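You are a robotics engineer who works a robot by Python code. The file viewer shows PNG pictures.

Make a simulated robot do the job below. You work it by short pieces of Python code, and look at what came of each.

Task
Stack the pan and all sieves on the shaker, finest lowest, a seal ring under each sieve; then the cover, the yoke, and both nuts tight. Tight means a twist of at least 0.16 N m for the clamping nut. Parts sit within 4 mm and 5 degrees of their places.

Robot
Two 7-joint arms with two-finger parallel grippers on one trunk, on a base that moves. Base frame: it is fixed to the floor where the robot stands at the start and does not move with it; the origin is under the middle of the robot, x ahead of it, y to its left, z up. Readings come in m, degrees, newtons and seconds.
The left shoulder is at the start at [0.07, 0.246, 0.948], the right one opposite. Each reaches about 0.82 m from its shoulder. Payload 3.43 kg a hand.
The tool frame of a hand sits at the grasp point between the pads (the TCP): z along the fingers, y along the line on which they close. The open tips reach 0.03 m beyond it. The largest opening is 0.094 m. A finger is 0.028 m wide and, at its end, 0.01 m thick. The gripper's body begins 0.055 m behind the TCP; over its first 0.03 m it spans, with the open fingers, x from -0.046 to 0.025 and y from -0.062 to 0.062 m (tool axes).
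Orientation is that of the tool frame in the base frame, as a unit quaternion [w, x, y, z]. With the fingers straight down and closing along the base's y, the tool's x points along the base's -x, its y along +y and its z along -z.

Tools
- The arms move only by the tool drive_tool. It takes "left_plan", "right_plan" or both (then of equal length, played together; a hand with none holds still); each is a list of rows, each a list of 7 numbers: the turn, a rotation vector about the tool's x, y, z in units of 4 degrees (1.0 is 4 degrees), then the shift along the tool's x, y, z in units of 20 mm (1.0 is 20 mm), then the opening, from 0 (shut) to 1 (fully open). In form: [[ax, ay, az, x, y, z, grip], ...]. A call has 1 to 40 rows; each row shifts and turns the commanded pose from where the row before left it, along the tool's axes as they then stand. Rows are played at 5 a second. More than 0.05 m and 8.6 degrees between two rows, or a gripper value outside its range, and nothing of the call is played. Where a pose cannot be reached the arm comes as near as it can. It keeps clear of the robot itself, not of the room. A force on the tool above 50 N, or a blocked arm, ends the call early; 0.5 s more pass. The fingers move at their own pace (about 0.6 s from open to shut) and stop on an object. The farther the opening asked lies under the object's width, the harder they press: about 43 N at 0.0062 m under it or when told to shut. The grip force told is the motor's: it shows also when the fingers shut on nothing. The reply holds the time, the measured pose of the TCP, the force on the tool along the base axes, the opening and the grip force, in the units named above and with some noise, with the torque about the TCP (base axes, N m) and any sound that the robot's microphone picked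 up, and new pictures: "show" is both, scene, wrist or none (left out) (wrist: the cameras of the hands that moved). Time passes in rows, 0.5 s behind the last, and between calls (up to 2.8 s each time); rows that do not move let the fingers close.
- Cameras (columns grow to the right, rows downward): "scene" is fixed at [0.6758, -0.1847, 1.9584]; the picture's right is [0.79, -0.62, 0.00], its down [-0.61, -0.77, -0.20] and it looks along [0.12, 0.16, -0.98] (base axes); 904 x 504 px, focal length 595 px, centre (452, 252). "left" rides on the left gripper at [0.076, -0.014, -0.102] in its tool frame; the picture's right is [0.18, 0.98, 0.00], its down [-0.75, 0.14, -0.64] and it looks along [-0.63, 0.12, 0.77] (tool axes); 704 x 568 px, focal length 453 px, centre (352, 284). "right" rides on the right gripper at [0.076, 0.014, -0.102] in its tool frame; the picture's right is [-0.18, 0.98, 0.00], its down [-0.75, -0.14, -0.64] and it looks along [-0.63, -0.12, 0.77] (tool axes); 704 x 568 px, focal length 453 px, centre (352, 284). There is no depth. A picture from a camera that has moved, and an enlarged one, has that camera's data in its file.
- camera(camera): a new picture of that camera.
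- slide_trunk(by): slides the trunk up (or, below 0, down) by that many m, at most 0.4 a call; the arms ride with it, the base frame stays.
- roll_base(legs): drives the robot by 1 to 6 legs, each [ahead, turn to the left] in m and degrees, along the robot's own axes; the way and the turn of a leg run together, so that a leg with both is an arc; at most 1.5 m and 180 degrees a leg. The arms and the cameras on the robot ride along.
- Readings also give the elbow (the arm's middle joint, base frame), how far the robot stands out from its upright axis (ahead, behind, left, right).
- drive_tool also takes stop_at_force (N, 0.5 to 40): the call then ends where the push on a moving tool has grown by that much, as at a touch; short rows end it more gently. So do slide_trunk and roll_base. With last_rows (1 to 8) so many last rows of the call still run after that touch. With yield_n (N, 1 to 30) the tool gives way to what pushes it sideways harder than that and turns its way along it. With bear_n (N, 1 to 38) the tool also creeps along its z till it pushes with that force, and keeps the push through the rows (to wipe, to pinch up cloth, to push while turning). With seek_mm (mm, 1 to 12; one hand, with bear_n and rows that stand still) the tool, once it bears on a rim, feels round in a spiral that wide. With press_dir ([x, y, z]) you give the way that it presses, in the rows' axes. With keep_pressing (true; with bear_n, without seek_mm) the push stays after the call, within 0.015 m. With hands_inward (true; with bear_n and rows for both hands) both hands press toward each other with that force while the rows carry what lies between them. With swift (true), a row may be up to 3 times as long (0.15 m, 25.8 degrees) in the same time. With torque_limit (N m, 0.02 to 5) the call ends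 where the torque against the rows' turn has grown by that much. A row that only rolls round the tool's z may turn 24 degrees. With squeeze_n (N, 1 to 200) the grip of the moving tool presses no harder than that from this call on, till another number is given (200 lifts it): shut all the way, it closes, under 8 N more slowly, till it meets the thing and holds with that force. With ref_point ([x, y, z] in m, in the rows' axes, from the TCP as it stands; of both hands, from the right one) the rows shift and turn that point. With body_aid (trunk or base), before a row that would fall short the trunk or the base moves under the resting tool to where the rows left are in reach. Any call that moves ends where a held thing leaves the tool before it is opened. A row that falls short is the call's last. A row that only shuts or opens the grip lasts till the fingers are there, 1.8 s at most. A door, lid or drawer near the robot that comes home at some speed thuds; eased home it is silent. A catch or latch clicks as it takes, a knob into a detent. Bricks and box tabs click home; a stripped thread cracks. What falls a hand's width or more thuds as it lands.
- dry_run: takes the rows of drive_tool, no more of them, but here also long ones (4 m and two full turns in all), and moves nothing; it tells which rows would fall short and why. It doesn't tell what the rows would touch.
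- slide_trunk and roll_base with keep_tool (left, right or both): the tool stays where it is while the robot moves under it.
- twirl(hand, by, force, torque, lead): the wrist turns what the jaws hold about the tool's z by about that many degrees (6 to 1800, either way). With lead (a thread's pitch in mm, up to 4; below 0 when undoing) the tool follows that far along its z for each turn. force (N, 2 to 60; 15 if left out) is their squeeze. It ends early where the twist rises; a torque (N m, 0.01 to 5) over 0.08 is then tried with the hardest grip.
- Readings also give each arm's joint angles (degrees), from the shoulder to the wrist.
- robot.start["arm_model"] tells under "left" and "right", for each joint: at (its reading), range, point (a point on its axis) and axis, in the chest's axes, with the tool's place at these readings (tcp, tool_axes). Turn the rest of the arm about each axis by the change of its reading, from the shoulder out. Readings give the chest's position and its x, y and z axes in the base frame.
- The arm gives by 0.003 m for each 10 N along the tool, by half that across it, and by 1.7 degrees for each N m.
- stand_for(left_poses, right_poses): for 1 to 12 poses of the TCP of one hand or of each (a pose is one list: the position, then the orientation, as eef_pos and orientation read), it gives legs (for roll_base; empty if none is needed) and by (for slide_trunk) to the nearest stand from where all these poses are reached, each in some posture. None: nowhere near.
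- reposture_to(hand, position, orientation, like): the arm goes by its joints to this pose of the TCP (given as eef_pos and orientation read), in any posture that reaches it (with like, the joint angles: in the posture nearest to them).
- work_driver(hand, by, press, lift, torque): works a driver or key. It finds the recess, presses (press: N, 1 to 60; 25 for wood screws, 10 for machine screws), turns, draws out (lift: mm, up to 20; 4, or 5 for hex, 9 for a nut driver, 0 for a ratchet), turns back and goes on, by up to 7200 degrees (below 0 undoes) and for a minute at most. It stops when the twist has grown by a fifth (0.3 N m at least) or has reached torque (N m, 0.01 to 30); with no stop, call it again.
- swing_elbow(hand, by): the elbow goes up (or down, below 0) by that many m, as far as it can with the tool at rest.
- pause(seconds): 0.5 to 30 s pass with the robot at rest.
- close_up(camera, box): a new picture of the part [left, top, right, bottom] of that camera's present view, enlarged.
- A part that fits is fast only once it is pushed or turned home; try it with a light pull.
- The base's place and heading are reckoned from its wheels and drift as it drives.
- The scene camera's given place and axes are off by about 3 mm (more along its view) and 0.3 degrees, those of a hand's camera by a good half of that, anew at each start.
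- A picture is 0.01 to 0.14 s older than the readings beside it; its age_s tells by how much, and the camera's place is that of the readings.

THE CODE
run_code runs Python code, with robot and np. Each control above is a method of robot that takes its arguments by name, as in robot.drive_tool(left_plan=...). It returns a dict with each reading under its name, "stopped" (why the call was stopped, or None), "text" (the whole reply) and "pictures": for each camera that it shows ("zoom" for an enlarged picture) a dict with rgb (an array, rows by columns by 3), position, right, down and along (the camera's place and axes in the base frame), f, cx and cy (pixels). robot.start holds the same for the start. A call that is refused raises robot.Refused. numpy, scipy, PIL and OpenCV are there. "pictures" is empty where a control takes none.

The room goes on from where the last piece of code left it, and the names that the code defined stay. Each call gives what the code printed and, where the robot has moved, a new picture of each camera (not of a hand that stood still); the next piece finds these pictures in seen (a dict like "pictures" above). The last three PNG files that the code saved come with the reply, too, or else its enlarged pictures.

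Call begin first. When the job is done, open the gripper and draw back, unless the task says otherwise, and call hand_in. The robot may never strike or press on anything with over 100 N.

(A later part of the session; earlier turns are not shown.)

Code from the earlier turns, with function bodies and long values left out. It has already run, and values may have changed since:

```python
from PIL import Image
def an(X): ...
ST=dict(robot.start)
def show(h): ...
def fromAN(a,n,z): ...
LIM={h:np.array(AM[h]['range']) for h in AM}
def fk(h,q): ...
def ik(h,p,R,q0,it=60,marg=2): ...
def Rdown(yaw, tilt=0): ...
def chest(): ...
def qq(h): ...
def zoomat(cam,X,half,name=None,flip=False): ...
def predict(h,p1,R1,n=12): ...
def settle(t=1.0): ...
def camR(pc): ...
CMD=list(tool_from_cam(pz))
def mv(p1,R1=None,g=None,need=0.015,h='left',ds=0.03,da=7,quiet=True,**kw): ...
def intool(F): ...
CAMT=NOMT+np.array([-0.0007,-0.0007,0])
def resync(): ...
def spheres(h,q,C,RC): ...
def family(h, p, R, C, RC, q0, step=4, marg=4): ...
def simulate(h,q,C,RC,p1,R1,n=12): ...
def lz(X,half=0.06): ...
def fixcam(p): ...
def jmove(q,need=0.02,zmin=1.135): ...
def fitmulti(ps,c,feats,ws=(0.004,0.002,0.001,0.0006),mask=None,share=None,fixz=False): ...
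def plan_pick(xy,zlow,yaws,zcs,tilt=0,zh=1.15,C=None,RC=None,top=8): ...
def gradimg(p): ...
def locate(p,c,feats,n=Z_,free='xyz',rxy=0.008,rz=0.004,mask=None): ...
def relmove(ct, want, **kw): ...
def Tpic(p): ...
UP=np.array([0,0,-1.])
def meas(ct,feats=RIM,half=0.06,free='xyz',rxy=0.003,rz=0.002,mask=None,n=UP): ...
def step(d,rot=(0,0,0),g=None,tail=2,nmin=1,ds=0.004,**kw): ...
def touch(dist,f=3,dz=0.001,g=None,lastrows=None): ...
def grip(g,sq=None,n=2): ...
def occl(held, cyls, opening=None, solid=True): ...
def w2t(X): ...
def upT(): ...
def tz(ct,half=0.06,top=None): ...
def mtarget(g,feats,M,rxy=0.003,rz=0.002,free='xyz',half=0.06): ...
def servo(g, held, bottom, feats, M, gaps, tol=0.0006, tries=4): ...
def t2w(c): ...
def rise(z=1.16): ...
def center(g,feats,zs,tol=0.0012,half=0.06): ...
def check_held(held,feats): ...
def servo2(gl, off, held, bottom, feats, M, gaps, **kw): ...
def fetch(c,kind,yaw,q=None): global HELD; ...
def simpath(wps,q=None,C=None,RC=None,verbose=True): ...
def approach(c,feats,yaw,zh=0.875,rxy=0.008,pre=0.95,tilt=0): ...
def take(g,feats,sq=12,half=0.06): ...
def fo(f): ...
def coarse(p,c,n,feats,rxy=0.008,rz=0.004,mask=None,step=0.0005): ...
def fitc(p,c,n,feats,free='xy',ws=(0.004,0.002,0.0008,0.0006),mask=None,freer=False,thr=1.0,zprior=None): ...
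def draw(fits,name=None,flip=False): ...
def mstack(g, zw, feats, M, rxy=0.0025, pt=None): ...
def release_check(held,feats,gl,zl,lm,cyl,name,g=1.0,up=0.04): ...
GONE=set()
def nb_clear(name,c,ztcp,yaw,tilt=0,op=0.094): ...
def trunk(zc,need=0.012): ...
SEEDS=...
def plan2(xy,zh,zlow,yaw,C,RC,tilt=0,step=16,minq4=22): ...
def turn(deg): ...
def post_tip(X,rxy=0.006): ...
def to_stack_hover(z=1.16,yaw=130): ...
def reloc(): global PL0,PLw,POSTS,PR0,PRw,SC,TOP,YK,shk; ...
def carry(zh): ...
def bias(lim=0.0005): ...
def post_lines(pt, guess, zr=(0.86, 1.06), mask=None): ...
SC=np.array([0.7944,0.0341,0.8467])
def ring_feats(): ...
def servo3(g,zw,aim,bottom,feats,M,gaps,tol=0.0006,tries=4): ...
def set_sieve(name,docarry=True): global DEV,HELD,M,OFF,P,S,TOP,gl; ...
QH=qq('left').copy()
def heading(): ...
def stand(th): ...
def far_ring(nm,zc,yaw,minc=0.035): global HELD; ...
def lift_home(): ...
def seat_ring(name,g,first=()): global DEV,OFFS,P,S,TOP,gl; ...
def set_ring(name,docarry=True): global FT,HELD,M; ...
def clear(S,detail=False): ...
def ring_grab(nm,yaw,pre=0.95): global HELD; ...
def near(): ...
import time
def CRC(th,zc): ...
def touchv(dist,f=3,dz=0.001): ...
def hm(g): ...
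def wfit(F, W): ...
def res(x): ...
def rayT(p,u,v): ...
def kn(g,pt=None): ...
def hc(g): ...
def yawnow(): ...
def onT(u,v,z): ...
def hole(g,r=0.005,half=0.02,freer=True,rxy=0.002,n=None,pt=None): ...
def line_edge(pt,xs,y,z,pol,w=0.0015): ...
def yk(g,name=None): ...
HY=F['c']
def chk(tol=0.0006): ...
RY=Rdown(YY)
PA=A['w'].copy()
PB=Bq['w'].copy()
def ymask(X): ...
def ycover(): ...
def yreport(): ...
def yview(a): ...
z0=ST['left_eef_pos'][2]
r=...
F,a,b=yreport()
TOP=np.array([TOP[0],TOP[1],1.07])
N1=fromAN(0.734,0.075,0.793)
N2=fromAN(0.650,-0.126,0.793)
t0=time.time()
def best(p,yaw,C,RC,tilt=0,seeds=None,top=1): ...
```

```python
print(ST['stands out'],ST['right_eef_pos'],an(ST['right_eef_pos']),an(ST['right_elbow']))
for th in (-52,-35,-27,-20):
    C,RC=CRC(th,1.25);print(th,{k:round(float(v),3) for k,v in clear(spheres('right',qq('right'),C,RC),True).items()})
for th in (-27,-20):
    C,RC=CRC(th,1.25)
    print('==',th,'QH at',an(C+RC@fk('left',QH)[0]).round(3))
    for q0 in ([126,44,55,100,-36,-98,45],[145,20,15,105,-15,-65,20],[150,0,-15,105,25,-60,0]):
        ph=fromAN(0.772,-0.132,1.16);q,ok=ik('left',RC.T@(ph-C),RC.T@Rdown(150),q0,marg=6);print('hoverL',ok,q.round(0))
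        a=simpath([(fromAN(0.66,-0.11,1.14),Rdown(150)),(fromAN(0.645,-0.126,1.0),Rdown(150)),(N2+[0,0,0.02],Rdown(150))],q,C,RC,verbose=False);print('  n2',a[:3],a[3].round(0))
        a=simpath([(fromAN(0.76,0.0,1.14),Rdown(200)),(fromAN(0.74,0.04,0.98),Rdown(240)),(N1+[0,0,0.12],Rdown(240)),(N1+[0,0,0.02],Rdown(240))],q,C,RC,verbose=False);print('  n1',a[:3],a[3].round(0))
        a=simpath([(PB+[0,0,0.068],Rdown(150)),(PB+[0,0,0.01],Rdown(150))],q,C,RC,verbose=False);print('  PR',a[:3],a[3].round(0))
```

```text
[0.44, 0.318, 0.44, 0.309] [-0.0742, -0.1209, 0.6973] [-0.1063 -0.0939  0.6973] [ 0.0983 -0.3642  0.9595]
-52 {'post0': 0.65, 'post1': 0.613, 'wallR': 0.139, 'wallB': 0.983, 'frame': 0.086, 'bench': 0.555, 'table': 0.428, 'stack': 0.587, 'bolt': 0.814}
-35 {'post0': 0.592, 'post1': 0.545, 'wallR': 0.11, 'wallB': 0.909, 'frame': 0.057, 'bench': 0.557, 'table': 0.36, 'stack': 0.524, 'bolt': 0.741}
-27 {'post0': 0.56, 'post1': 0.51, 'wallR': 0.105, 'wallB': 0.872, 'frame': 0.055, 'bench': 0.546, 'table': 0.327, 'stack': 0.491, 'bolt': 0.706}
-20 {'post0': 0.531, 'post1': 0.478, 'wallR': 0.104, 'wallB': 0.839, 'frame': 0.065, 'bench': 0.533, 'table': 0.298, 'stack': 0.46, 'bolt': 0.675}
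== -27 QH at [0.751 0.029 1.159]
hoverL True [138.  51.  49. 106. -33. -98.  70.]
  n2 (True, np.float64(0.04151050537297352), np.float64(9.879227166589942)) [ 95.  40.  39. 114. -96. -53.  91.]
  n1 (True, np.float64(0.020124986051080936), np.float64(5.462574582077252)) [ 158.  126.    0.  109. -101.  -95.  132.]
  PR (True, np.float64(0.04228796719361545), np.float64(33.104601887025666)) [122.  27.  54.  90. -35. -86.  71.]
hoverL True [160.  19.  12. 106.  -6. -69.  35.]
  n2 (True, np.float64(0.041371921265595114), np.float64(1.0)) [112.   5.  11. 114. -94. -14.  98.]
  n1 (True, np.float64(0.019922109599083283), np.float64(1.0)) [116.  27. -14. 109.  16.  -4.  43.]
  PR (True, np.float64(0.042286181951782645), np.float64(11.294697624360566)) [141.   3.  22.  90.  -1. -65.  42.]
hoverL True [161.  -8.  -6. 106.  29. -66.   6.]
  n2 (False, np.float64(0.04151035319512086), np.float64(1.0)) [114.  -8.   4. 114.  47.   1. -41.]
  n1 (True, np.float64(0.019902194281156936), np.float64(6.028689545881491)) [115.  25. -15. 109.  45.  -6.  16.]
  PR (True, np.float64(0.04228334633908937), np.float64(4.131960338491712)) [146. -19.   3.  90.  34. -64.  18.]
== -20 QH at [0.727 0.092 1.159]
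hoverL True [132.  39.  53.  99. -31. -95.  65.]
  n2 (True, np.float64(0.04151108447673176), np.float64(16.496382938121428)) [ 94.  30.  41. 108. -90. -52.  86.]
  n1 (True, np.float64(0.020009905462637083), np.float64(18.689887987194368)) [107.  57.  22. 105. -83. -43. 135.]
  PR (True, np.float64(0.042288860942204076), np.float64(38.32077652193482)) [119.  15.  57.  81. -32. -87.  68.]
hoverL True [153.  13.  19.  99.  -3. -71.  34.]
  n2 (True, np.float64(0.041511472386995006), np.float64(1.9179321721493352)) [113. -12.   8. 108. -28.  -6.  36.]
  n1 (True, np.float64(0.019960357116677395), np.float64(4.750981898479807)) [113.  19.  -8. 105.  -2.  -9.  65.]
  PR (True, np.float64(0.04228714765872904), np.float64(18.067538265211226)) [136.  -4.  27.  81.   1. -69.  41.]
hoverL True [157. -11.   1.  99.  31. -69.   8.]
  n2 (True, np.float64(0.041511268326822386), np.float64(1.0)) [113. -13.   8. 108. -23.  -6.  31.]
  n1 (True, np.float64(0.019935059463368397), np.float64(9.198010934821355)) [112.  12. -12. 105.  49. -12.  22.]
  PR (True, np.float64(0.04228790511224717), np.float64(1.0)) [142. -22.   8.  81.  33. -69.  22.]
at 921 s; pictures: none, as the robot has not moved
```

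```python
stand(-22);print(heading());show('left')
C,RC=chest();ph=fromAN(0.76,-0.10,1.18)
q,ok=ik('left',RC.T@(ph-C),RC.T@Rdown(150),[132,39,53,99,-31,-95,65],marg=6);print(ok,q.round(0))
q0=qq('left')
for s in np.linspace(0,1,9):
    qs=q0+(q-q0)*s;p,R,pts,_=fk('left',qs);p=C+RC@p;R=RC@R
    print(an(p).round(3),'tilt %.1f'%np.degrees(np.arccos(-R[2,2])),'elbow',an(C+RC@pts[3]).round(2),'%.3f'%clear(spheres('left',qs,C,RC)))
```

```text
turn clear 0.084 0.054
None [0.2618, -0.0618, -6.0]
-23.0
left p [0.682  0.2806 1.1604] an [0.7342 0.0689 1.1604] z [ 0.008 -0.    -1.   ] y [0.072 0.997 0.   ] F [0.4, 0.0, 0.5] M [0.0, 0.0, 0.01] open 0.0472 0.0 
   q [164.8, -15.4, -32.7, 122.1, 43.5, -64.8, -25.5] elbow an [ 0.46  -0.027  1.516] chest [0.2584, -0.0601, 1.2513]
True [ 140.   49.   49.  106.  -30. -100.   68.]
[0.733 0.068 1.162] tilt 0.4 elbow [ 0.46 -0.03  1.52] 0.168
[0.708 0.034 1.123] tilt 12.3 elbow [ 0.49 -0.    1.52] 0.134
[0.686 0.003 1.1  ] tilt 21.7 elbow [0.52 0.02 1.51] 0.115
[ 0.671 -0.024  1.089] tilt 27.0 elbow [0.54 0.05 1.5 ] 0.082
[ 0.667 -0.05   1.089] tilt 28.2 elbow [0.56 0.08 1.48] 0.063
[ 0.674 -0.073  1.098] tilt 25.4 elbow [0.58 0.11 1.47] 0.061
[ 0.693 -0.092  1.116] tilt 19.2 elbow [0.6  0.14 1.44] 0.073
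[ 0.722 -0.103  1.144] tilt 10.4 elbow [0.6  0.17 1.42] 0.082
[ 0.76 -0.1   1.18] tilt 0.0 elbow [0.61 0.2  1.4 ] 0.102
at 924 s; pictures: scene, right, left
```

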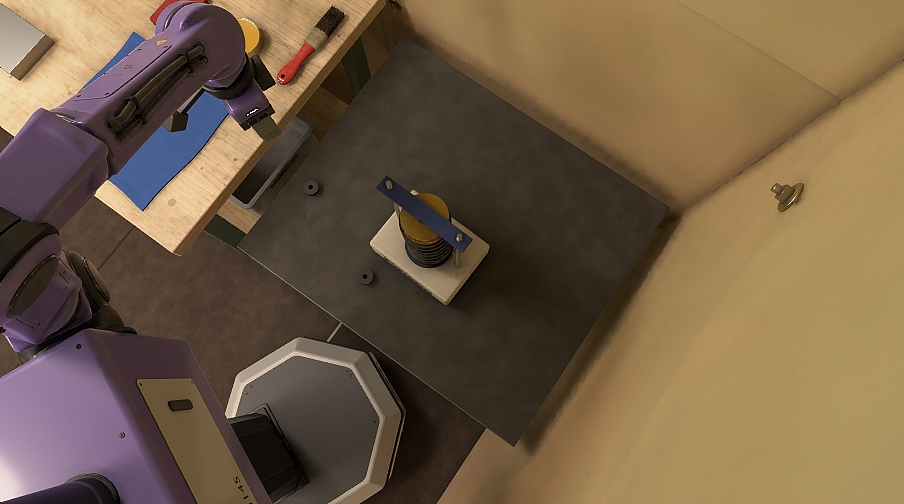

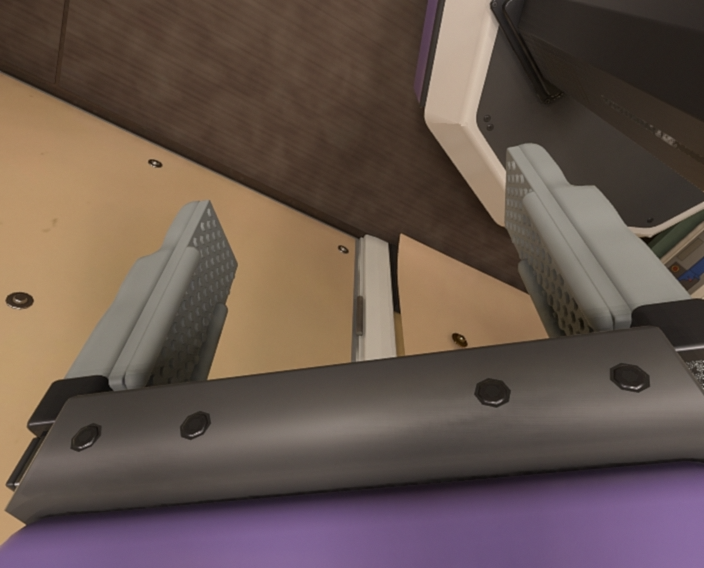

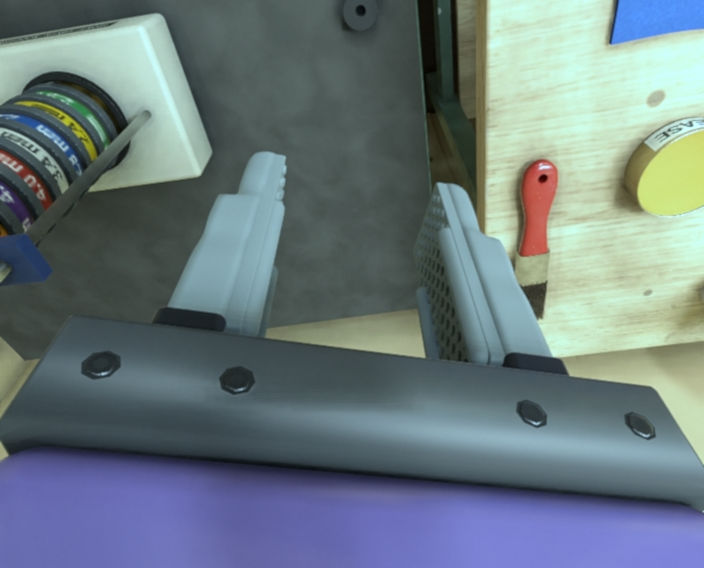

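```python
pv=fromAN(0.735,0.02,1.07);Rv=Rdown(99,-38)
print(predict('left',pv,Rv))
mv(pv,Rv,g=1.0,need=0.03,ds=0.02,tail=2);show('left')
zoomat('left',[SC[0],SC[1],1.03],0.075,'a.png',flip=True)
zoomat('left',[SC[0],SC[1],0.92],0.12,'b.png',flip=True)
```

```text
(True, array([ 167.8096,   28.0165,  -29.6482,  126.6805,   47.4447,  -42.5653, -114.2897]), {'post0': 0.156, 'post1': 0.282, 'wallR': 0.489, 'wallB': 0.339, 'frame': 0.508, 'bench': 0.181, 'table': 0.296, 'stack': 0.185, 'bolt': 0.565})
left p [0.6974 0.2345 1.0701] an [0.7355 0.0204 1.0701] z [ 0.271 -0.555 -0.787] y [ 0.898  0.44  -0.   ] F [-0.4, 0.4, 0.2] M [0.0, -0.02, 0.0] open 0.0941 0.0 
   q [165.6, 23.9, -30.2, 127.1, 55.1, -45.5, -118.3] elbow an [0.527 0.152 1.495] chest [0.2585, -0.06, 1.2514]
at 927 s; pictures: scene, left, a.png, b.png
```

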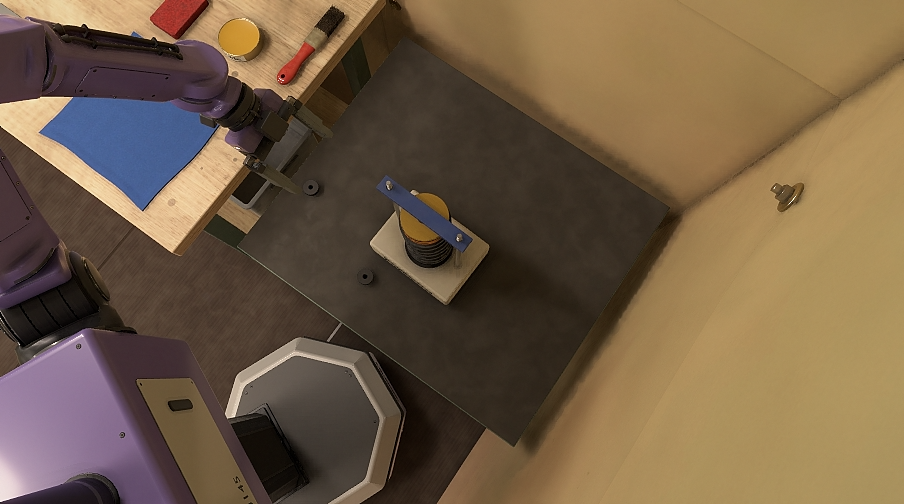

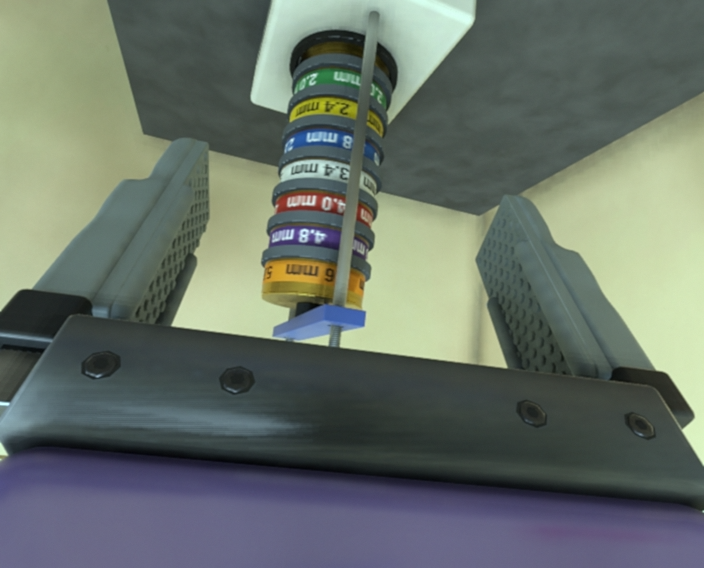

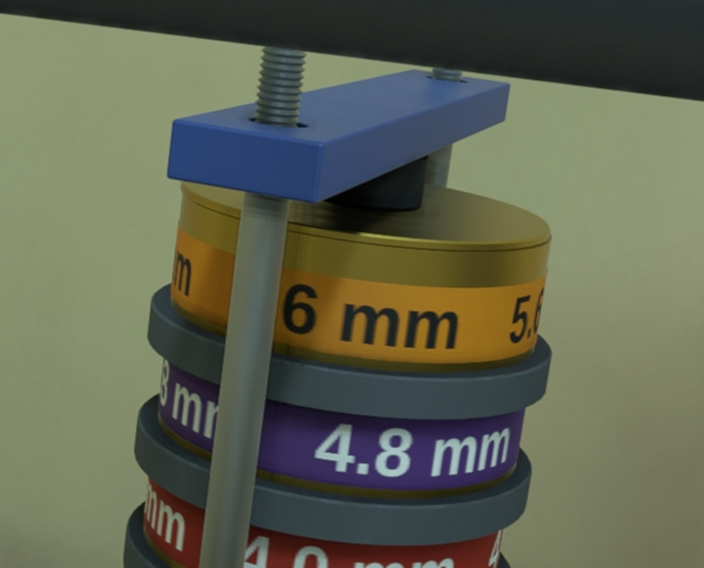

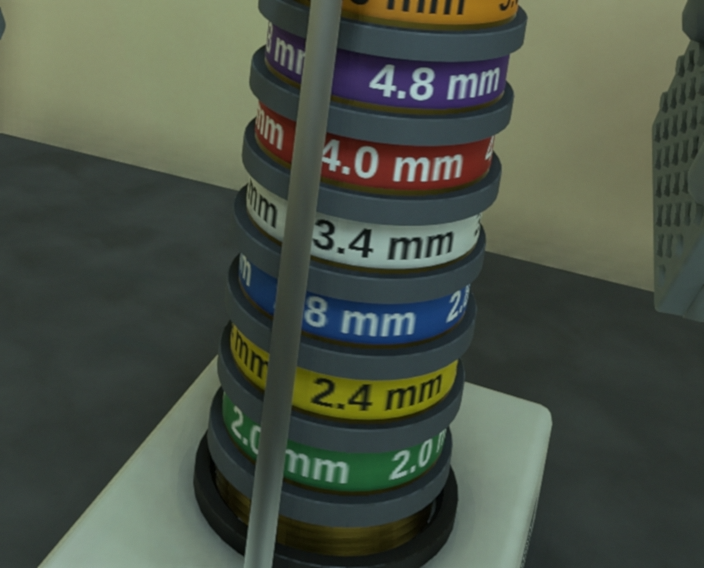

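```python
pw=fromAN(0.76,0.0,1.15);Rw=Rdown(150)
mv(pw,Rw,g=0.55,need=0.03,ds=0.02,tail=1);show('left')
C,RC=chest();fam=family('left',pw,Rw,C,RC,qq('left'),step=10)
i0=int(np.argmin([np.abs(f-qq('left')).max() for f in fam]));print(i0)
for i,f in enumerate(fam): print(i,f.round(0),an(C+RC@fk('left',f)[2][3]).round(2),'%.3f'%clear(spheres('left',f,C,RC)))
```

```text
left p [0.7256 0.2219 1.1512] an [0.7588 0.0001 1.1512] z [-0.    -0.002 -1.   ] y [ 0.224  0.974 -0.002] F [0.1, 0.1, -0.2] M [0.01, 0.03, -0.02] open 0.0516 0.1 
   q [160.6, -17.5, -24.1, 115.4, 46.3, -65.9, -24.3] elbow an [ 0.47  -0.045  1.506] chest [0.2584, -0.0578, 1.2499]
1
0 [160. -19. -25. 115.  49. -67. -25.] [ 0.47 -0.05  1.5 ] 0.107
1 [160. -18. -24. 115.  46. -66. -24.] [ 0.47 -0.05  1.5 ] 0.107
2 [162. -13. -21. 115.  40. -64. -20.] [ 0.47 -0.03  1.51] 0.107
3 [164.  -8. -18. 115.  33. -62. -16.] [ 0.48 -0.    1.52] 0.107
4 [165.  -4. -16. 115.  26. -61. -11.] [0.48 0.02 1.52] 0.107
5 [166.  -1. -14. 115.  22. -60.  -8.] [0.48 0.03 1.52] 0.107
at 929 s; pictures: scene, left
```

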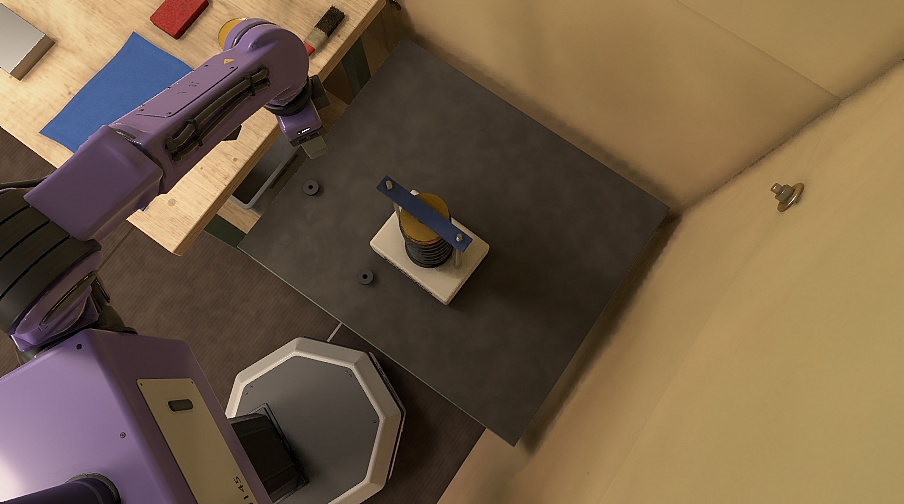

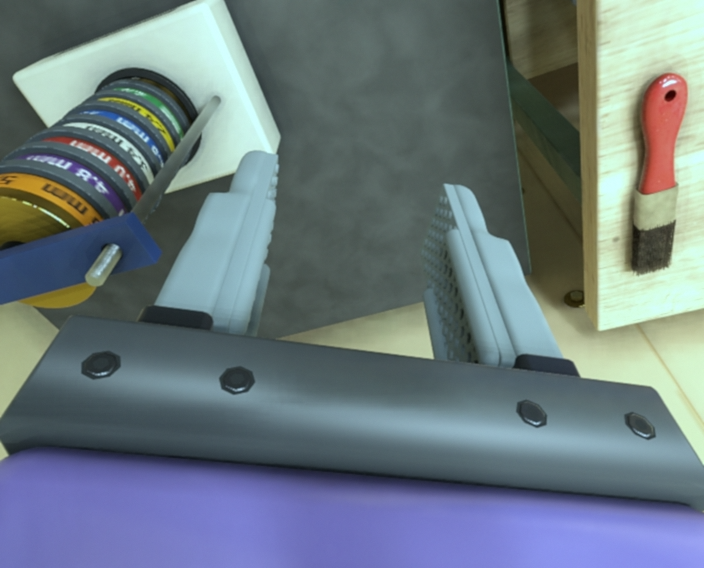

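```python
pw=fromAN(0.79,0.0,1.04);Rw=Rdown(170)
mv(pw,Rw,need=0.03,ds=0.02,tail=1);show('left')
C,RC=chest();fam=family('left',pw,Rw,C,RC,qq('left'),step=10)
i0=int(np.argmin([np.abs(f-qq('left')).max() for f in fam]));print(i0)
for i,f in enumerate(fam): print(i,f.round(0),an(C+RC@fk('left',f)[2][3]).round(2),'%.3f'%clear(spheres('left',f,C,RC)))
```

```text
left p [0.7568 0.2327 1.0423] an [0.7918 0.0013 1.0423] z [-0.004  0.002 -1.   ] y [-0.124  0.992  0.002] F [-0.2, 0.4, 0.7] M [0.01, -0.01, -0.03] open 0.0516 0.0 
   q [142.9, -11.0, -22.6, 110.4, 46.5, -49.4, -12.6] elbow an [ 0.553 -0.048  1.464] chest [0.2592, -0.0585, 1.2508]
2
0 [139. -19. -28. 111.  61. -55. -20.] [ 0.55 -0.09  1.44] 0.059
1 [141. -15. -25. 111.  54. -51. -17.] [ 0.55 -0.07  1.45] 0.059
2 [143. -11. -22. 111.  47. -49. -13.] [ 0.55 -0.05  1.46] 0.059
3 [144.  -7. -20. 111.  39. -47.  -9.] [ 0.56 -0.03  1.47] 0.059
4 [146.  -3. -17. 111.  32. -45.  -4.] [ 0.56 -0.01  1.47] 0.059
5 [147.   0. -15. 111.  25. -44.   1.] [0.56 0.   1.48] 0.059
6 [148.   4. -13. 111.  17. -43.   6.] [0.57 0.02 1.48] 0.059
7 [148.   8. -11. 111.  10. -43.  12.] [0.57 0.04 1.48] 0.059
8 [149.  11.  -9. 111.   3. -43.  17.] [0.57 0.06 1.48] 0.059
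9 [150.  15.  -7. 111.  -4. -44.  23.] [0.57 0.08 1.48] 0.059
10 [150.  19.  -5. 111. -11. -45.  29.] [0.58 0.09 1.47] 0.059
11 [150.  23.  -3. 111. -17. -47.  34.] [0.58 0.11 1.47] 0.059
12 [151.  28.  -0. 111. -23. -50.  40.] [0.58 0.13 1.46] 0.059
13 [150.  32.   2. 111. -29. -53.  45.] [0.59 0.15 1.45] 0.059
14 [150.  37.   5. 111. -34. -56.  50.] [0.59 0.17 1.44] 0.059
15 [149.  42.   9. 111. -39. -61.  55.] [0.59 0.19 1.42] 0.059
16 [148.  47.  12. 111. -43. -65.  59.] [0.59 0.21 1.41] 0.059
17 [146.  52.  17. 111. -46. -70.  63.] [0.6  0.22 1.39] 0.059
18 [143.  57.  22. 111. -49. -75.  67.] [0.6  0.24 1.37] 0.059
19 [140.  61.  27. 111. -51. -80.  70.] [0.6  0.25 1.35] 0.059
20 [135.  64.  34. 111. -53. -84.  73.] [0.6  0.26 1.33] 0.059
21 [130.  67.  40. 111. -54. -88.  75.] [0.6  0.26 1.32] 0.059
22 [124.  69.  47. 111. -55. -91.  76.] [0.6  0.27 1.3 ] 0.059
23 [119.  71.  54. 111. -56. -94.  78.] [0.6  0.27 1.29] 0.059
24 [112.  72.  61. 111. -57. -97.  79.] [0.6  0.27 1.28] 0.059
25 [ 106.   73.   69.  111.  -57. -100.   80.] [0.6  0.27 1.27] 0.059
26 [ 100.   74.   76.  111.  -58. -102.   81.] [0.6  0.27 1.26] 0.059
27 [  93.   74.   83.  111.  -58. -104.   83.] [0.6  0.27 1.25] 0.059
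28 [  87.   74.   90.  111.  -58. -106.   84.] [0.6  0.27 1.24] 0.059
29 [  80.   74.   97.  111.  -58. -108.   85.] [0.6  0.27 1.24] 0.059
30 [  74.   74.  105.  111.  -59. -111.   86.] [0.6  0.27 1.23] 0.059
31 [  67.   73.  112.  111.  -59. -113.   87.] [0.59 0.27 1.22] 0.059
32 [  61.   72.  119.  111.  -59. -116.   88.] [0.59 0.27 1.21] 0.059
33 [  55.   71.  126.  111.  -59. -119.   89.] [0.59 0.27 1.2 ] 0.059
34 [  49.   69.  133.  111.  -59. -122.   91.] [0.59 0.27 1.19] 0.059
35 [  44.   67.  140.  111.  -59. -126.   93.] [0.59 0.26 1.17] 0.059
36 [  41.   66.  143.  111.  -59. -129.   94.] [0.59 0.26 1.16] 0.059
at 932 s; pictures: scene, left
```

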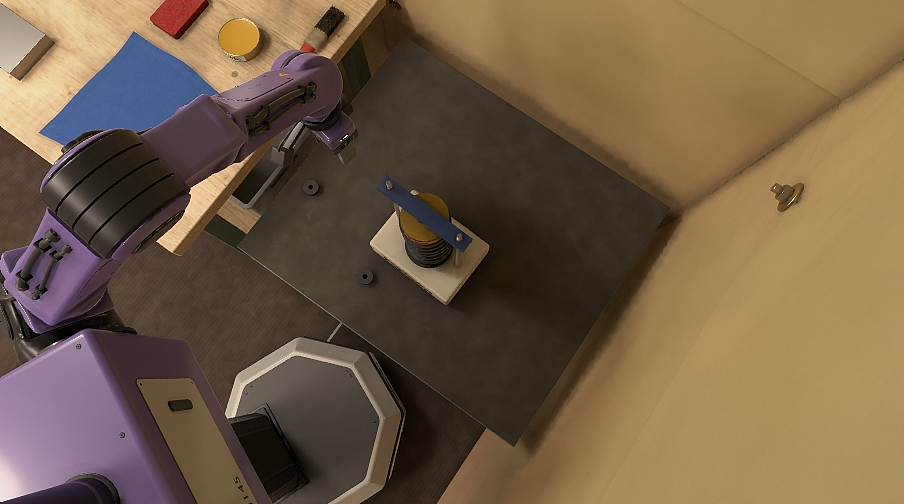

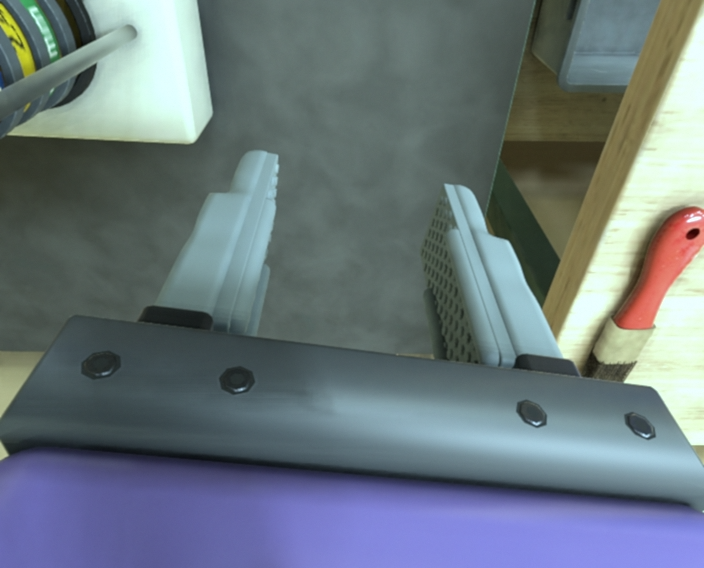

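```python
for i in (12,15,18,21):
    q=fam[i];print('==',i,q.round(0))
    for yw in (230,250):
        a=simpath([(fromAN(0.745,0.045,0.99),Rdown(yw)),(N1+[0,0,0.10],Rdown(yw)),(N1+[0,0,0.02],Rdown(yw))],q,C,RC,verbose=False);print('  n1',yw,a[0],'%.3f %.0f'%a[1:3],a[3].round(0))
    a=simpath([(fromAN(0.66,-0.02,0.98),Rdown(160)),(N2+[0,0,0.12],Rdown(160)),(N2+[0,0,0.02],Rdown(160))],q,C,RC,verbose=False);print('  n2',a[0],'%.3f %.0f'%a[1:3],a[3].round(0))
    a=simpath([(fromAN(0.79,-0.02,1.155),Rdown(160)),(PA+[0,0,0.063],Rdown(150)),(PA+[0,0,0.01],Rdown(150))],q,C,RC,verbose=False);print('  PL',a[0],'%.3f %.0f'%a[1:3],a[3].round(0))
    a=simpath([(fromAN(0.79,-0.02,1.155),Rdown(160)),(PB+[0,0,0.063],Rdown(150)),(PB+[0,0,0.01],Rdown(150))],q,C,RC,verbose=False);print('  PR',a[0],'%.3f %.0f'%a[1:3],a[3].round(0))
```

```text
== 12 [151.  28.  -0. 111. -23. -50.  40.]
  n1 230 True 0.019 19 [114.  24.  -9. 106. -17.  -7.  67.]
  n1 250 True 0.018 19 [114.  23.  -9. 106.  -7.  -7.  78.]
  n2 True 0.042 8 [113. -11.   7. 110. -38.  -4.  55.]
  PL True 0.042 7 [149.  18.  18. 104. -14. -62.  36.]
  PR True 0.042 7 [137.   1.  28.  84.  -4. -69.  45.]
== 15 [149.  42.   9. 111. -39. -61.  55.]
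  n1 230 True 0.019 18 [115.  29.  -6. 106. -48. -10.  97.]
  n1 250 True 0.018 18 [115.  27.  -7. 106. -38.  -8. 107.]
  n2 True 0.042 8 [110.   6.  16. 110. -83. -19.  96.]
  PL True 0.042 10 [144.  28.  27. 104. -26. -69.  48.]
  PR True 0.042 10 [132.   8.  37.  84. -16. -73.  54.]
== 18 [143.  57.  22. 111. -49. -75.  67.]
  n1 230 True 0.019 16 [113.  54.  11. 106. -83. -35. 125.]
  n1 250 True 0.018 16 [115.  49.   7. 106. -80. -29. 143.]
  n2 True 0.042 8 [100.  27.  33. 110. -91. -44.  99.]
  PL True 0.042 16 [137.  37.  38. 104. -35. -78.  58.]
  PR True 0.042 16 [126.  15.  46.  84. -26. -79.  62.]
== 21 [130.  67.  40. 111. -54. -88.  75.]
  n1 230 True 0.019 23 [106.  66.  26. 106. -87. -47. 126.]
  n1 250 True 0.018 17 [106.  65.  25. 106. -87. -46. 146.]
  n2 True 0.042 8 [ 92.  36.  43. 110. -93. -55.  98.]
  PL True 0.042 29 [127.  45.  52. 105. -41. -89.  67.]
  PR True 0.042 29 [119.  20.  57.  84. -34. -87.  70.]
at 932 s; pictures: none, as the robot has not moved
```

```python
for i in (6,10,14,17,20): jmove(fam[i],zmin=1.02)
show('left')
mv(fromAN(0.745,0.04,0.99),Rdown(240),need=0.025,ds=0.02)
mv(fromAN(0.734,0.05,0.90),Rdown(245),need=0.025,ds=0.015,tail=2);show('left')
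print({k:round(float(v),3) for k,v in clear(spheres('left',qq('left'),*chest()),True).items()})
pn=tz(w2t(N1),0.03);Image.fromarray(pn['rgb']).save('a.png')
```

```text
q [147.7, 3.8, -13.2, 110.8, 17.7, -43.2, 6.1] stopped None minclear post0 0.059
q [150.1, 18.1, -5.5, 110.6, -8.8, -45.2, 26.7] stopped None minclear post0 0.059
q [150.0, 37.6, 5.7, 110.6, -34.6, -56.9, 50.8] stopped None minclear post0 0.057
q [147.6, 47.9, 13.1, 110.7, -43.3, -66.1, 59.8] stopped None minclear post0 0.056
q [132.7, 65.6, 36.9, 110.8, -53.6, -86.2, 73.5] stopped None minclear post0 0.05
left p [0.7542 0.2298 1.0407] an [ 0.7884 -0.0007  1.0407] z [-0.004 -0.    -1.   ] y [-0.12   0.993  0.   ] F [0.0, 0.9, -0.6] M [-0.03, 0.06, 0.0] open 0.0516 0.0 
   q [132.7, 65.6, 36.9, 110.8, -53.6, -86.2, 73.5] elbow an [0.598 0.258 1.324] chest [0.2583, -0.0598, 1.2517]
left p [0.6874 0.2616 0.8978] an [0.7338 0.0492 0.8978] z [ 0.005 -0.003 -1.   ] y [-0.991  0.137 -0.006] F [-0.5, 0.2, 0.6] M [0.03, 0.0, 0.02] open 0.0516 0.0 
   q [125.6, 71.1, 20.6, 116.8, -79.5, -62.5, 145.9] elbow an [0.587 0.278 1.288] chest [0.2583, -0.0595, 1.2517]
{'post0': 0.092, 'post1': 0.217, 'wallR': 0.51, 'wallB': 0.342, 'frame': 0.554, 'bench': 0.06, 'table': 0.131, 'stack': 0.111, 'bolt': 0.595}
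at 944 s; pictures: scene, left, a.png
```

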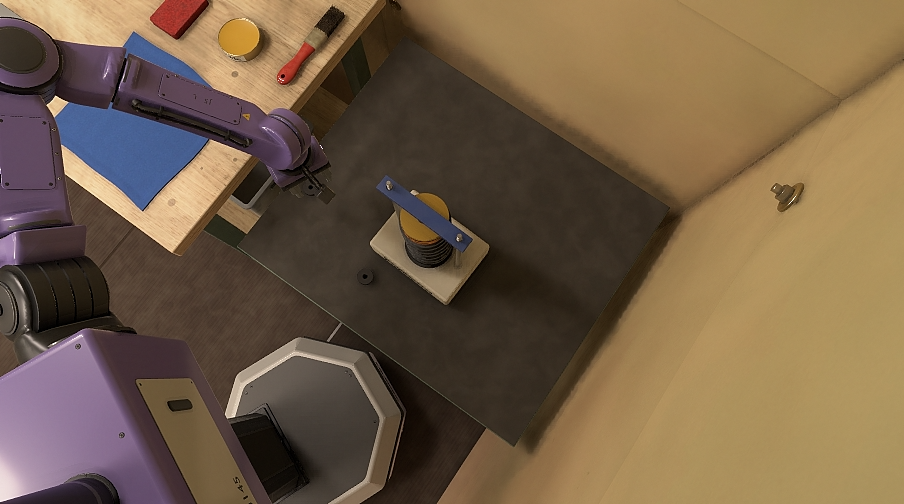

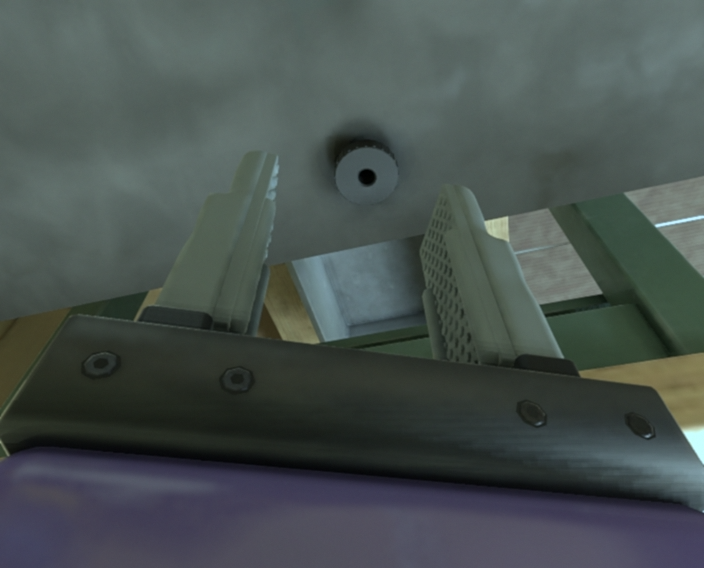

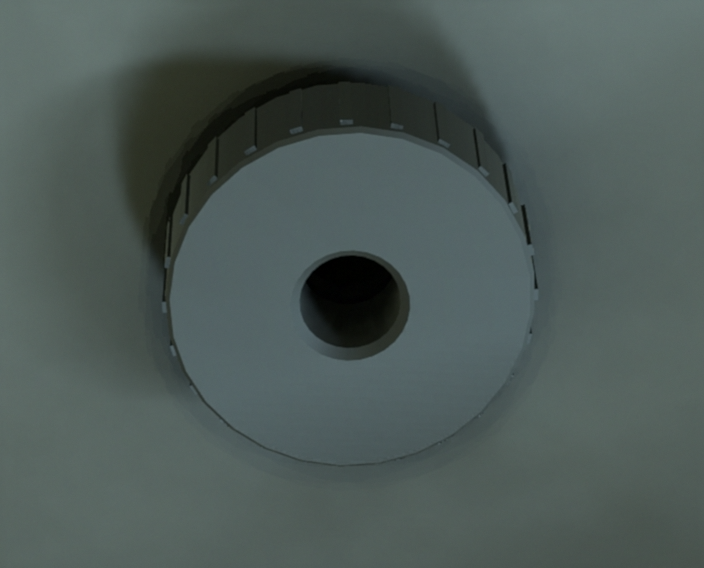

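```python
NF=[(0.0145,0,0,'all'),(0.00475,0,0,'all')]
def nut(g,free='xy',freer=False,rxy=0.002,rz=0,n=None,feats=None,mask=True,half=0.026):
    n=upT() if n is None else n;feats=feats or NF;M=occl(np.zeros(3),[]) if mask else None
    pt=tz(g,half);c=coarse(pt,g,n,feats,rxy,rz,M,step=0.0002);return fitc(pt,c,n,feats,free=free,ws=(0.0005,0.0003,0.0003),freer=freer,mask=M)
g=onT(366.5,176,w2t([*N1[:2],0.795])[2]);F=nut(g,freer=True,feats=[(0.0143,0,0,'all'),(0.0046,0,0,'all')]);print(F['c']*1e3,F['feats'],F['inl'],F['tot'],t2w(F['c']));draw(F,'a.png')
NF=[tuple(f) for f in F['feats']];c=t2w(F['c'])
mv([c[0],c[1],0.845],Rdown(245),need=0.012,ds=0.01,tail=2,g=0.55);show('left')
print({k:round(float(v),3) for k,v in clear(spheres('left',qq('left'),*chest()),True).items()})
F=nut(w2t(c),free='xyz',rxy=0.003,rz=0.003);print(F['c']*1e3,F['inl'],F['tot'],t2w(F['c']));draw(F,'b.png')
```

```text
[-24.2046  11.3295 102.6764] [[np.float64(0.014746769677668567), 0, 0, 'all'], [np.float64(0.004466434745574201), 0, 0, 'all']] 171 171 [0.6798 0.2862 0.7956]
left p [0.6796 0.2877 0.8434] an [0.734  0.0764 0.8434] z [ 0.005 -0.003 -1.   ] y [-0.991  0.137 -0.006] F [0.0, -0.2, -0.8] M [0.04, 0.0, 0.01] open 0.0516 0.0 
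   q [114.3, 69.6, 21.8, 110.4, -85.4, -51.9, 141.3] elbow an [0.601 0.27  1.275] chest [0.259, -0.0583, 1.253]
{'post0': 0.116, 'post1': 0.244, 'wallR': 0.538, 'wallB': 0.341, 'frame': 0.555, 'bench': 0.025, 'table': 0.075, 'stack': 0.138, 'bolt': 0.643}
[ 2.4366 -0.5865 43.4164] 212 212 [0.6796 0.2847 0.8001]
at 946 s; pictures: scene, left, a.png, b.png
```

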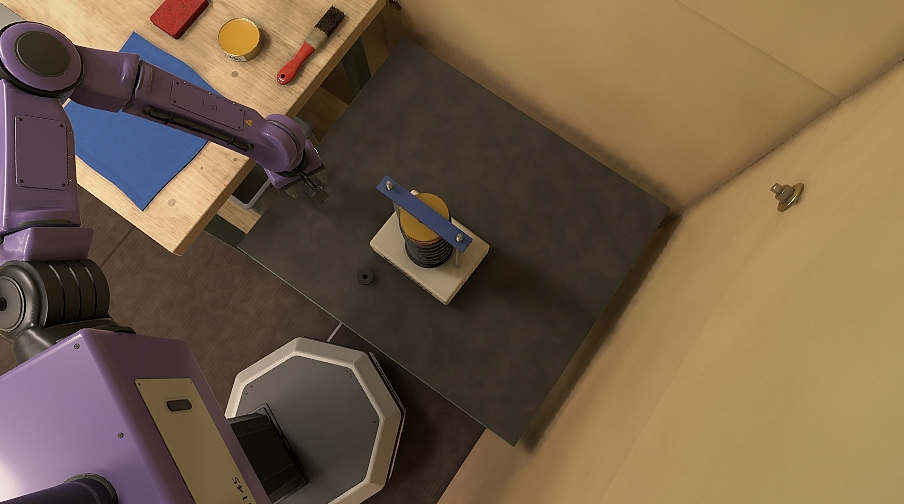

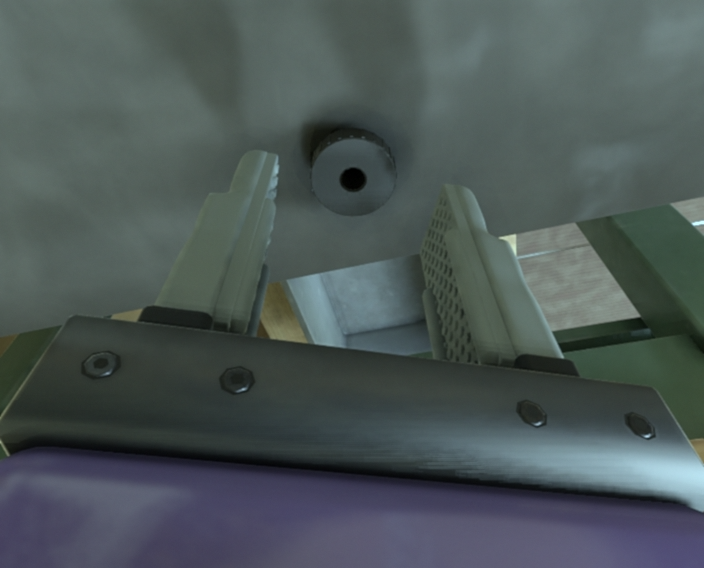

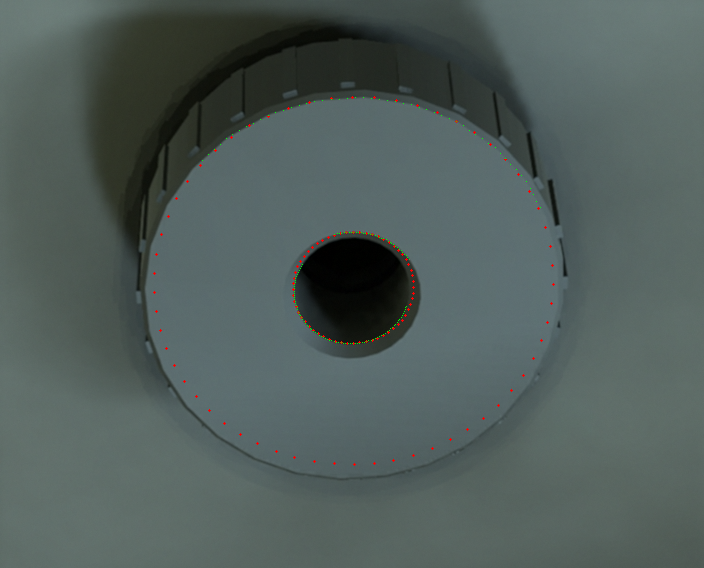

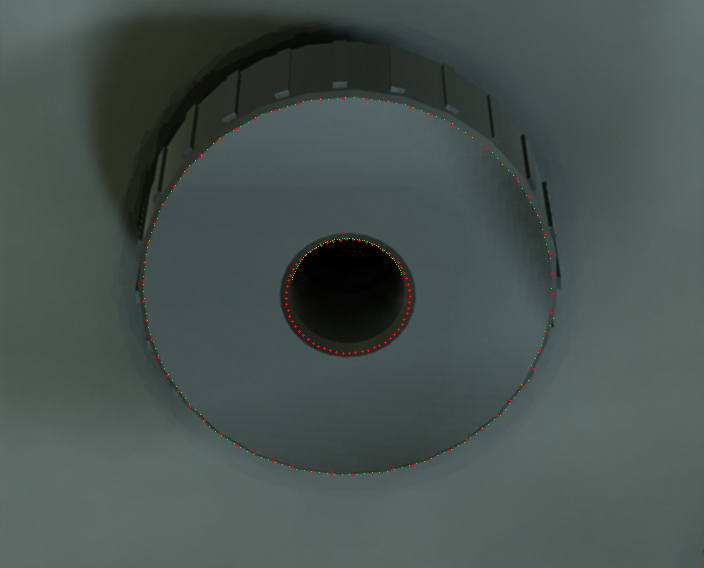

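```python
F0=F;cc=CAMT+(F['c']-CAMT)*15.25/14.747;print(cc*1e3)
grip(0.08,10,n=3);step([cc[0],cc[1]-0.0004,0.008],ds=0.004)
r=touch(0.016,2.5);print(bool(r['stopped']),r['left_contact_force'],r['left_eef_pos']);zt=settle(0.6)['left_eef_pos'][2];print(zt-0.03,ST['left_mean force'])
CMD[1]=Rdown(245);step([0,0,-0.005]);grip(0.55,n=3)
zz=ST['left_eef_pos'][2]-zt+0.030;print('top at tool z',zz)
g=np.array([0,0.0004,zz]);F=nut(g,feats=[(0.01525,0,0,'all'),(0.005,0,0,'all')],freer=True,rxy=0.0025);print(F['c']*1e3,F['feats'],F['inl'],F['tot'],t2w(F['c']));draw(F,'a.png')
pn=tz(g+[0.012,0,0.005],0.02);Image.fromarray(np.clip(pn['rgb']*2.2,0,255).astype(np.uint8)).save('b.png')
```

```text
[-0.0487 -0.1052 48.3763]
open 0.0096 gf 0.1 F [0.0, -0.3, 0.2] None
True [-0.4, 0.1, 0.1] [0.6799, 0.2869, 0.8242]
0.7942 [0.39, 0.08, 0.63]
open 0.0512 gf 0.0 F [0.7, 0.6, -0.1] None
top at tool z 0.033699999999999924
[-0.1751  1.5235 33.6981] [[np.float64(0.015312249565907238), 0, 0, 'all'], [np.float64(0.005050933746309349), 0, 0, 'all']] 289 289 [0.6797 0.287  0.7941]
at 958 s; pictures: scene, left, a.png, b.png
```

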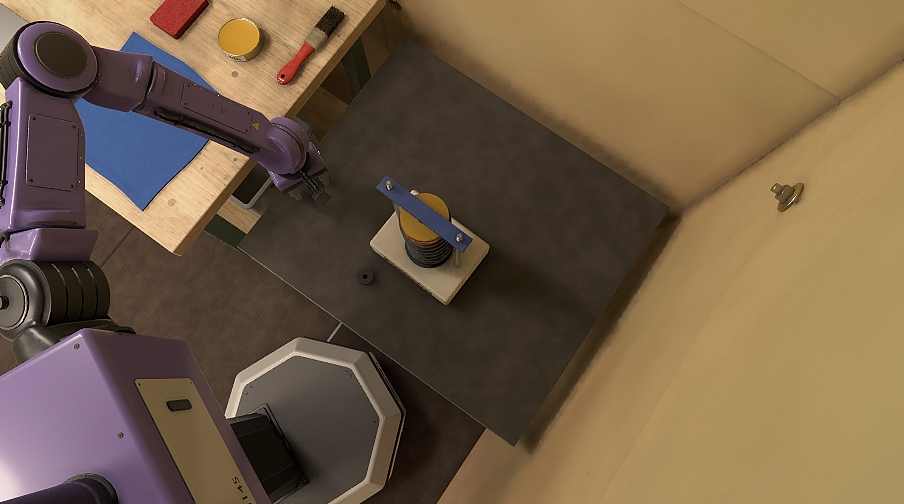

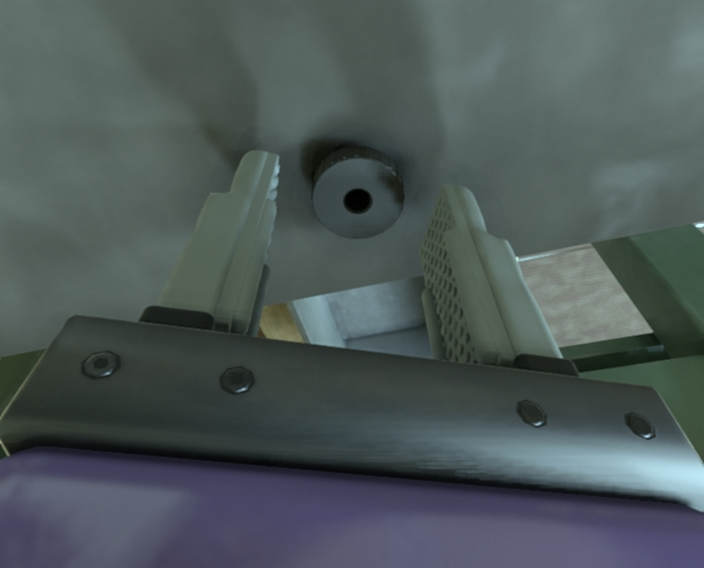

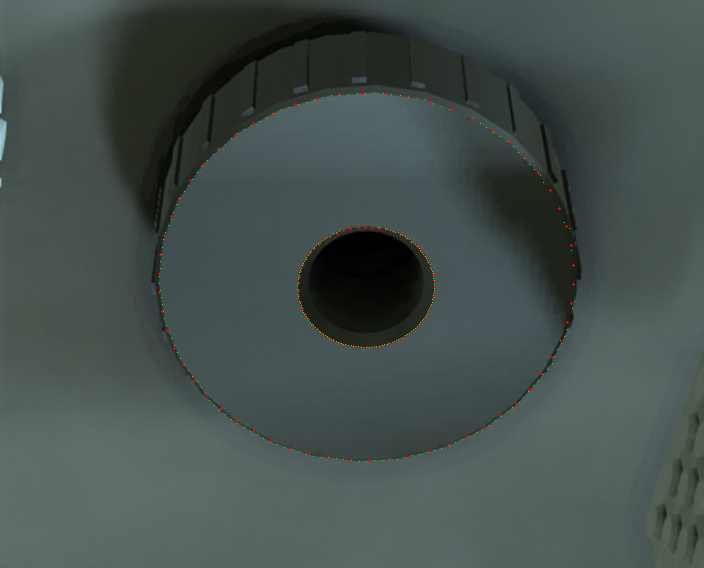

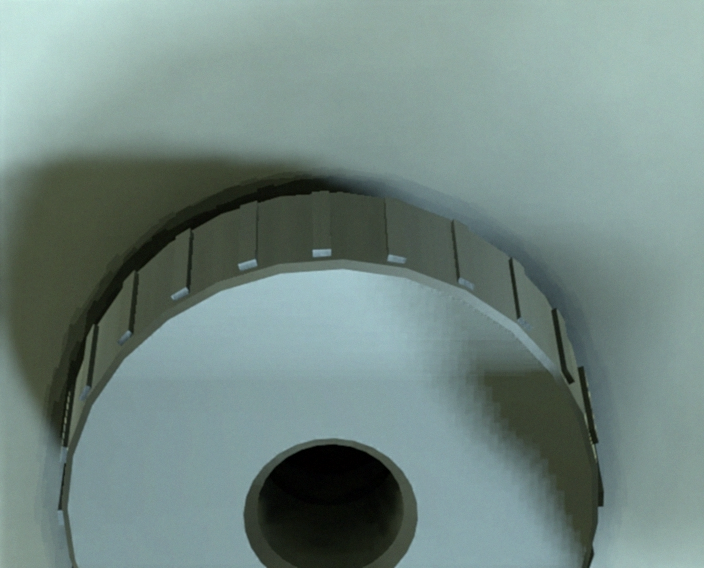

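```python
NF=[(0.0153,0,0,'all'),(0.00505,0,0,'all')]
def nutgrab(g,yaw):
    aim=np.array([0,0.0004,0.019])
    for k in range(4):
        d=g-aim
        if k>0:
            if np.linalg.norm(d[:2])<0.0007 and abs(d[2])<0.0012: break
            d*=0.8
        z0=ST['left_eef_pos'][2];mv(CMD[0]+CMD[1]@d,Rdown(yaw),ds=0.005,need=0.01,tail=2)
        g=g-d;g[2]=ST['left_eef_pos'][2]-0.7942;F=nut(g,rxy=0.002);g=F['c'];print((g*1e3).round(2),F['inl'],F['tot'],ST['left_contact_force'])
    grip(0.41,n=2);grip(0,25,n=5)
    def hn(g):
        F=nut(g,free='xyzt',rxy=0.001,n=UP);print('held',(F['c']*1e3).round(2),'tilt',np.degrees(F['n'][:2]).round(2),F['inl'],F['tot'],ST['left_opening'],ST['left_gripper_force']);return F
    F=hn(g);mv(CMD[0]+[0,0,0.012],ds=0.004,tail=4,need=0.01);print('weight',ST['left_mean force']);F=hn(F['c'])
    settle(2);step([0,0,-0.012],ds=0.012,tail=0);step([0,0,0.012],ds=0.012,tail=1);F=hn(F['c']);draw(F,'a.png');return F['c']
HN=nutgrab(F['c'],245);GONE.add('n1')
```

```text
[-1.67 -0.05 19.8 ] 287 297 [0.4, -0.8, -0.3]
[ 0.8   1.12 18.5 ] 292 293 [-0.2, 0.6, 0.2]
[-0.29  1.22 21.  ] 248 248 [-0.1, 1.0, 0.2]
[-0.02 -0.18 19.  ] 282 295 [0.0, 0.1, 0.2]
open 0.0394 gf 0.1 F [-0.4, 0.3, 0.4] None
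open 0.0293 gf 24.2 F [0.0, -0.5, 1.2] None
held [ 0.66  0.15 17.8 ] tilt [ 0.32 -0.24] 198 198 0.0293 24.2
weight [0.09, 0.36, 0.03]
held [ 0.61  0.16 17.87] tilt [ 0.54 -0.31] 208 215 0.0293 23.8
held [ 0.64  0.16 17.83] tilt [ 0.49 -0.35] 212 214 0.0293 23.7
at 970 s; pictures: scene, left, a.png
```

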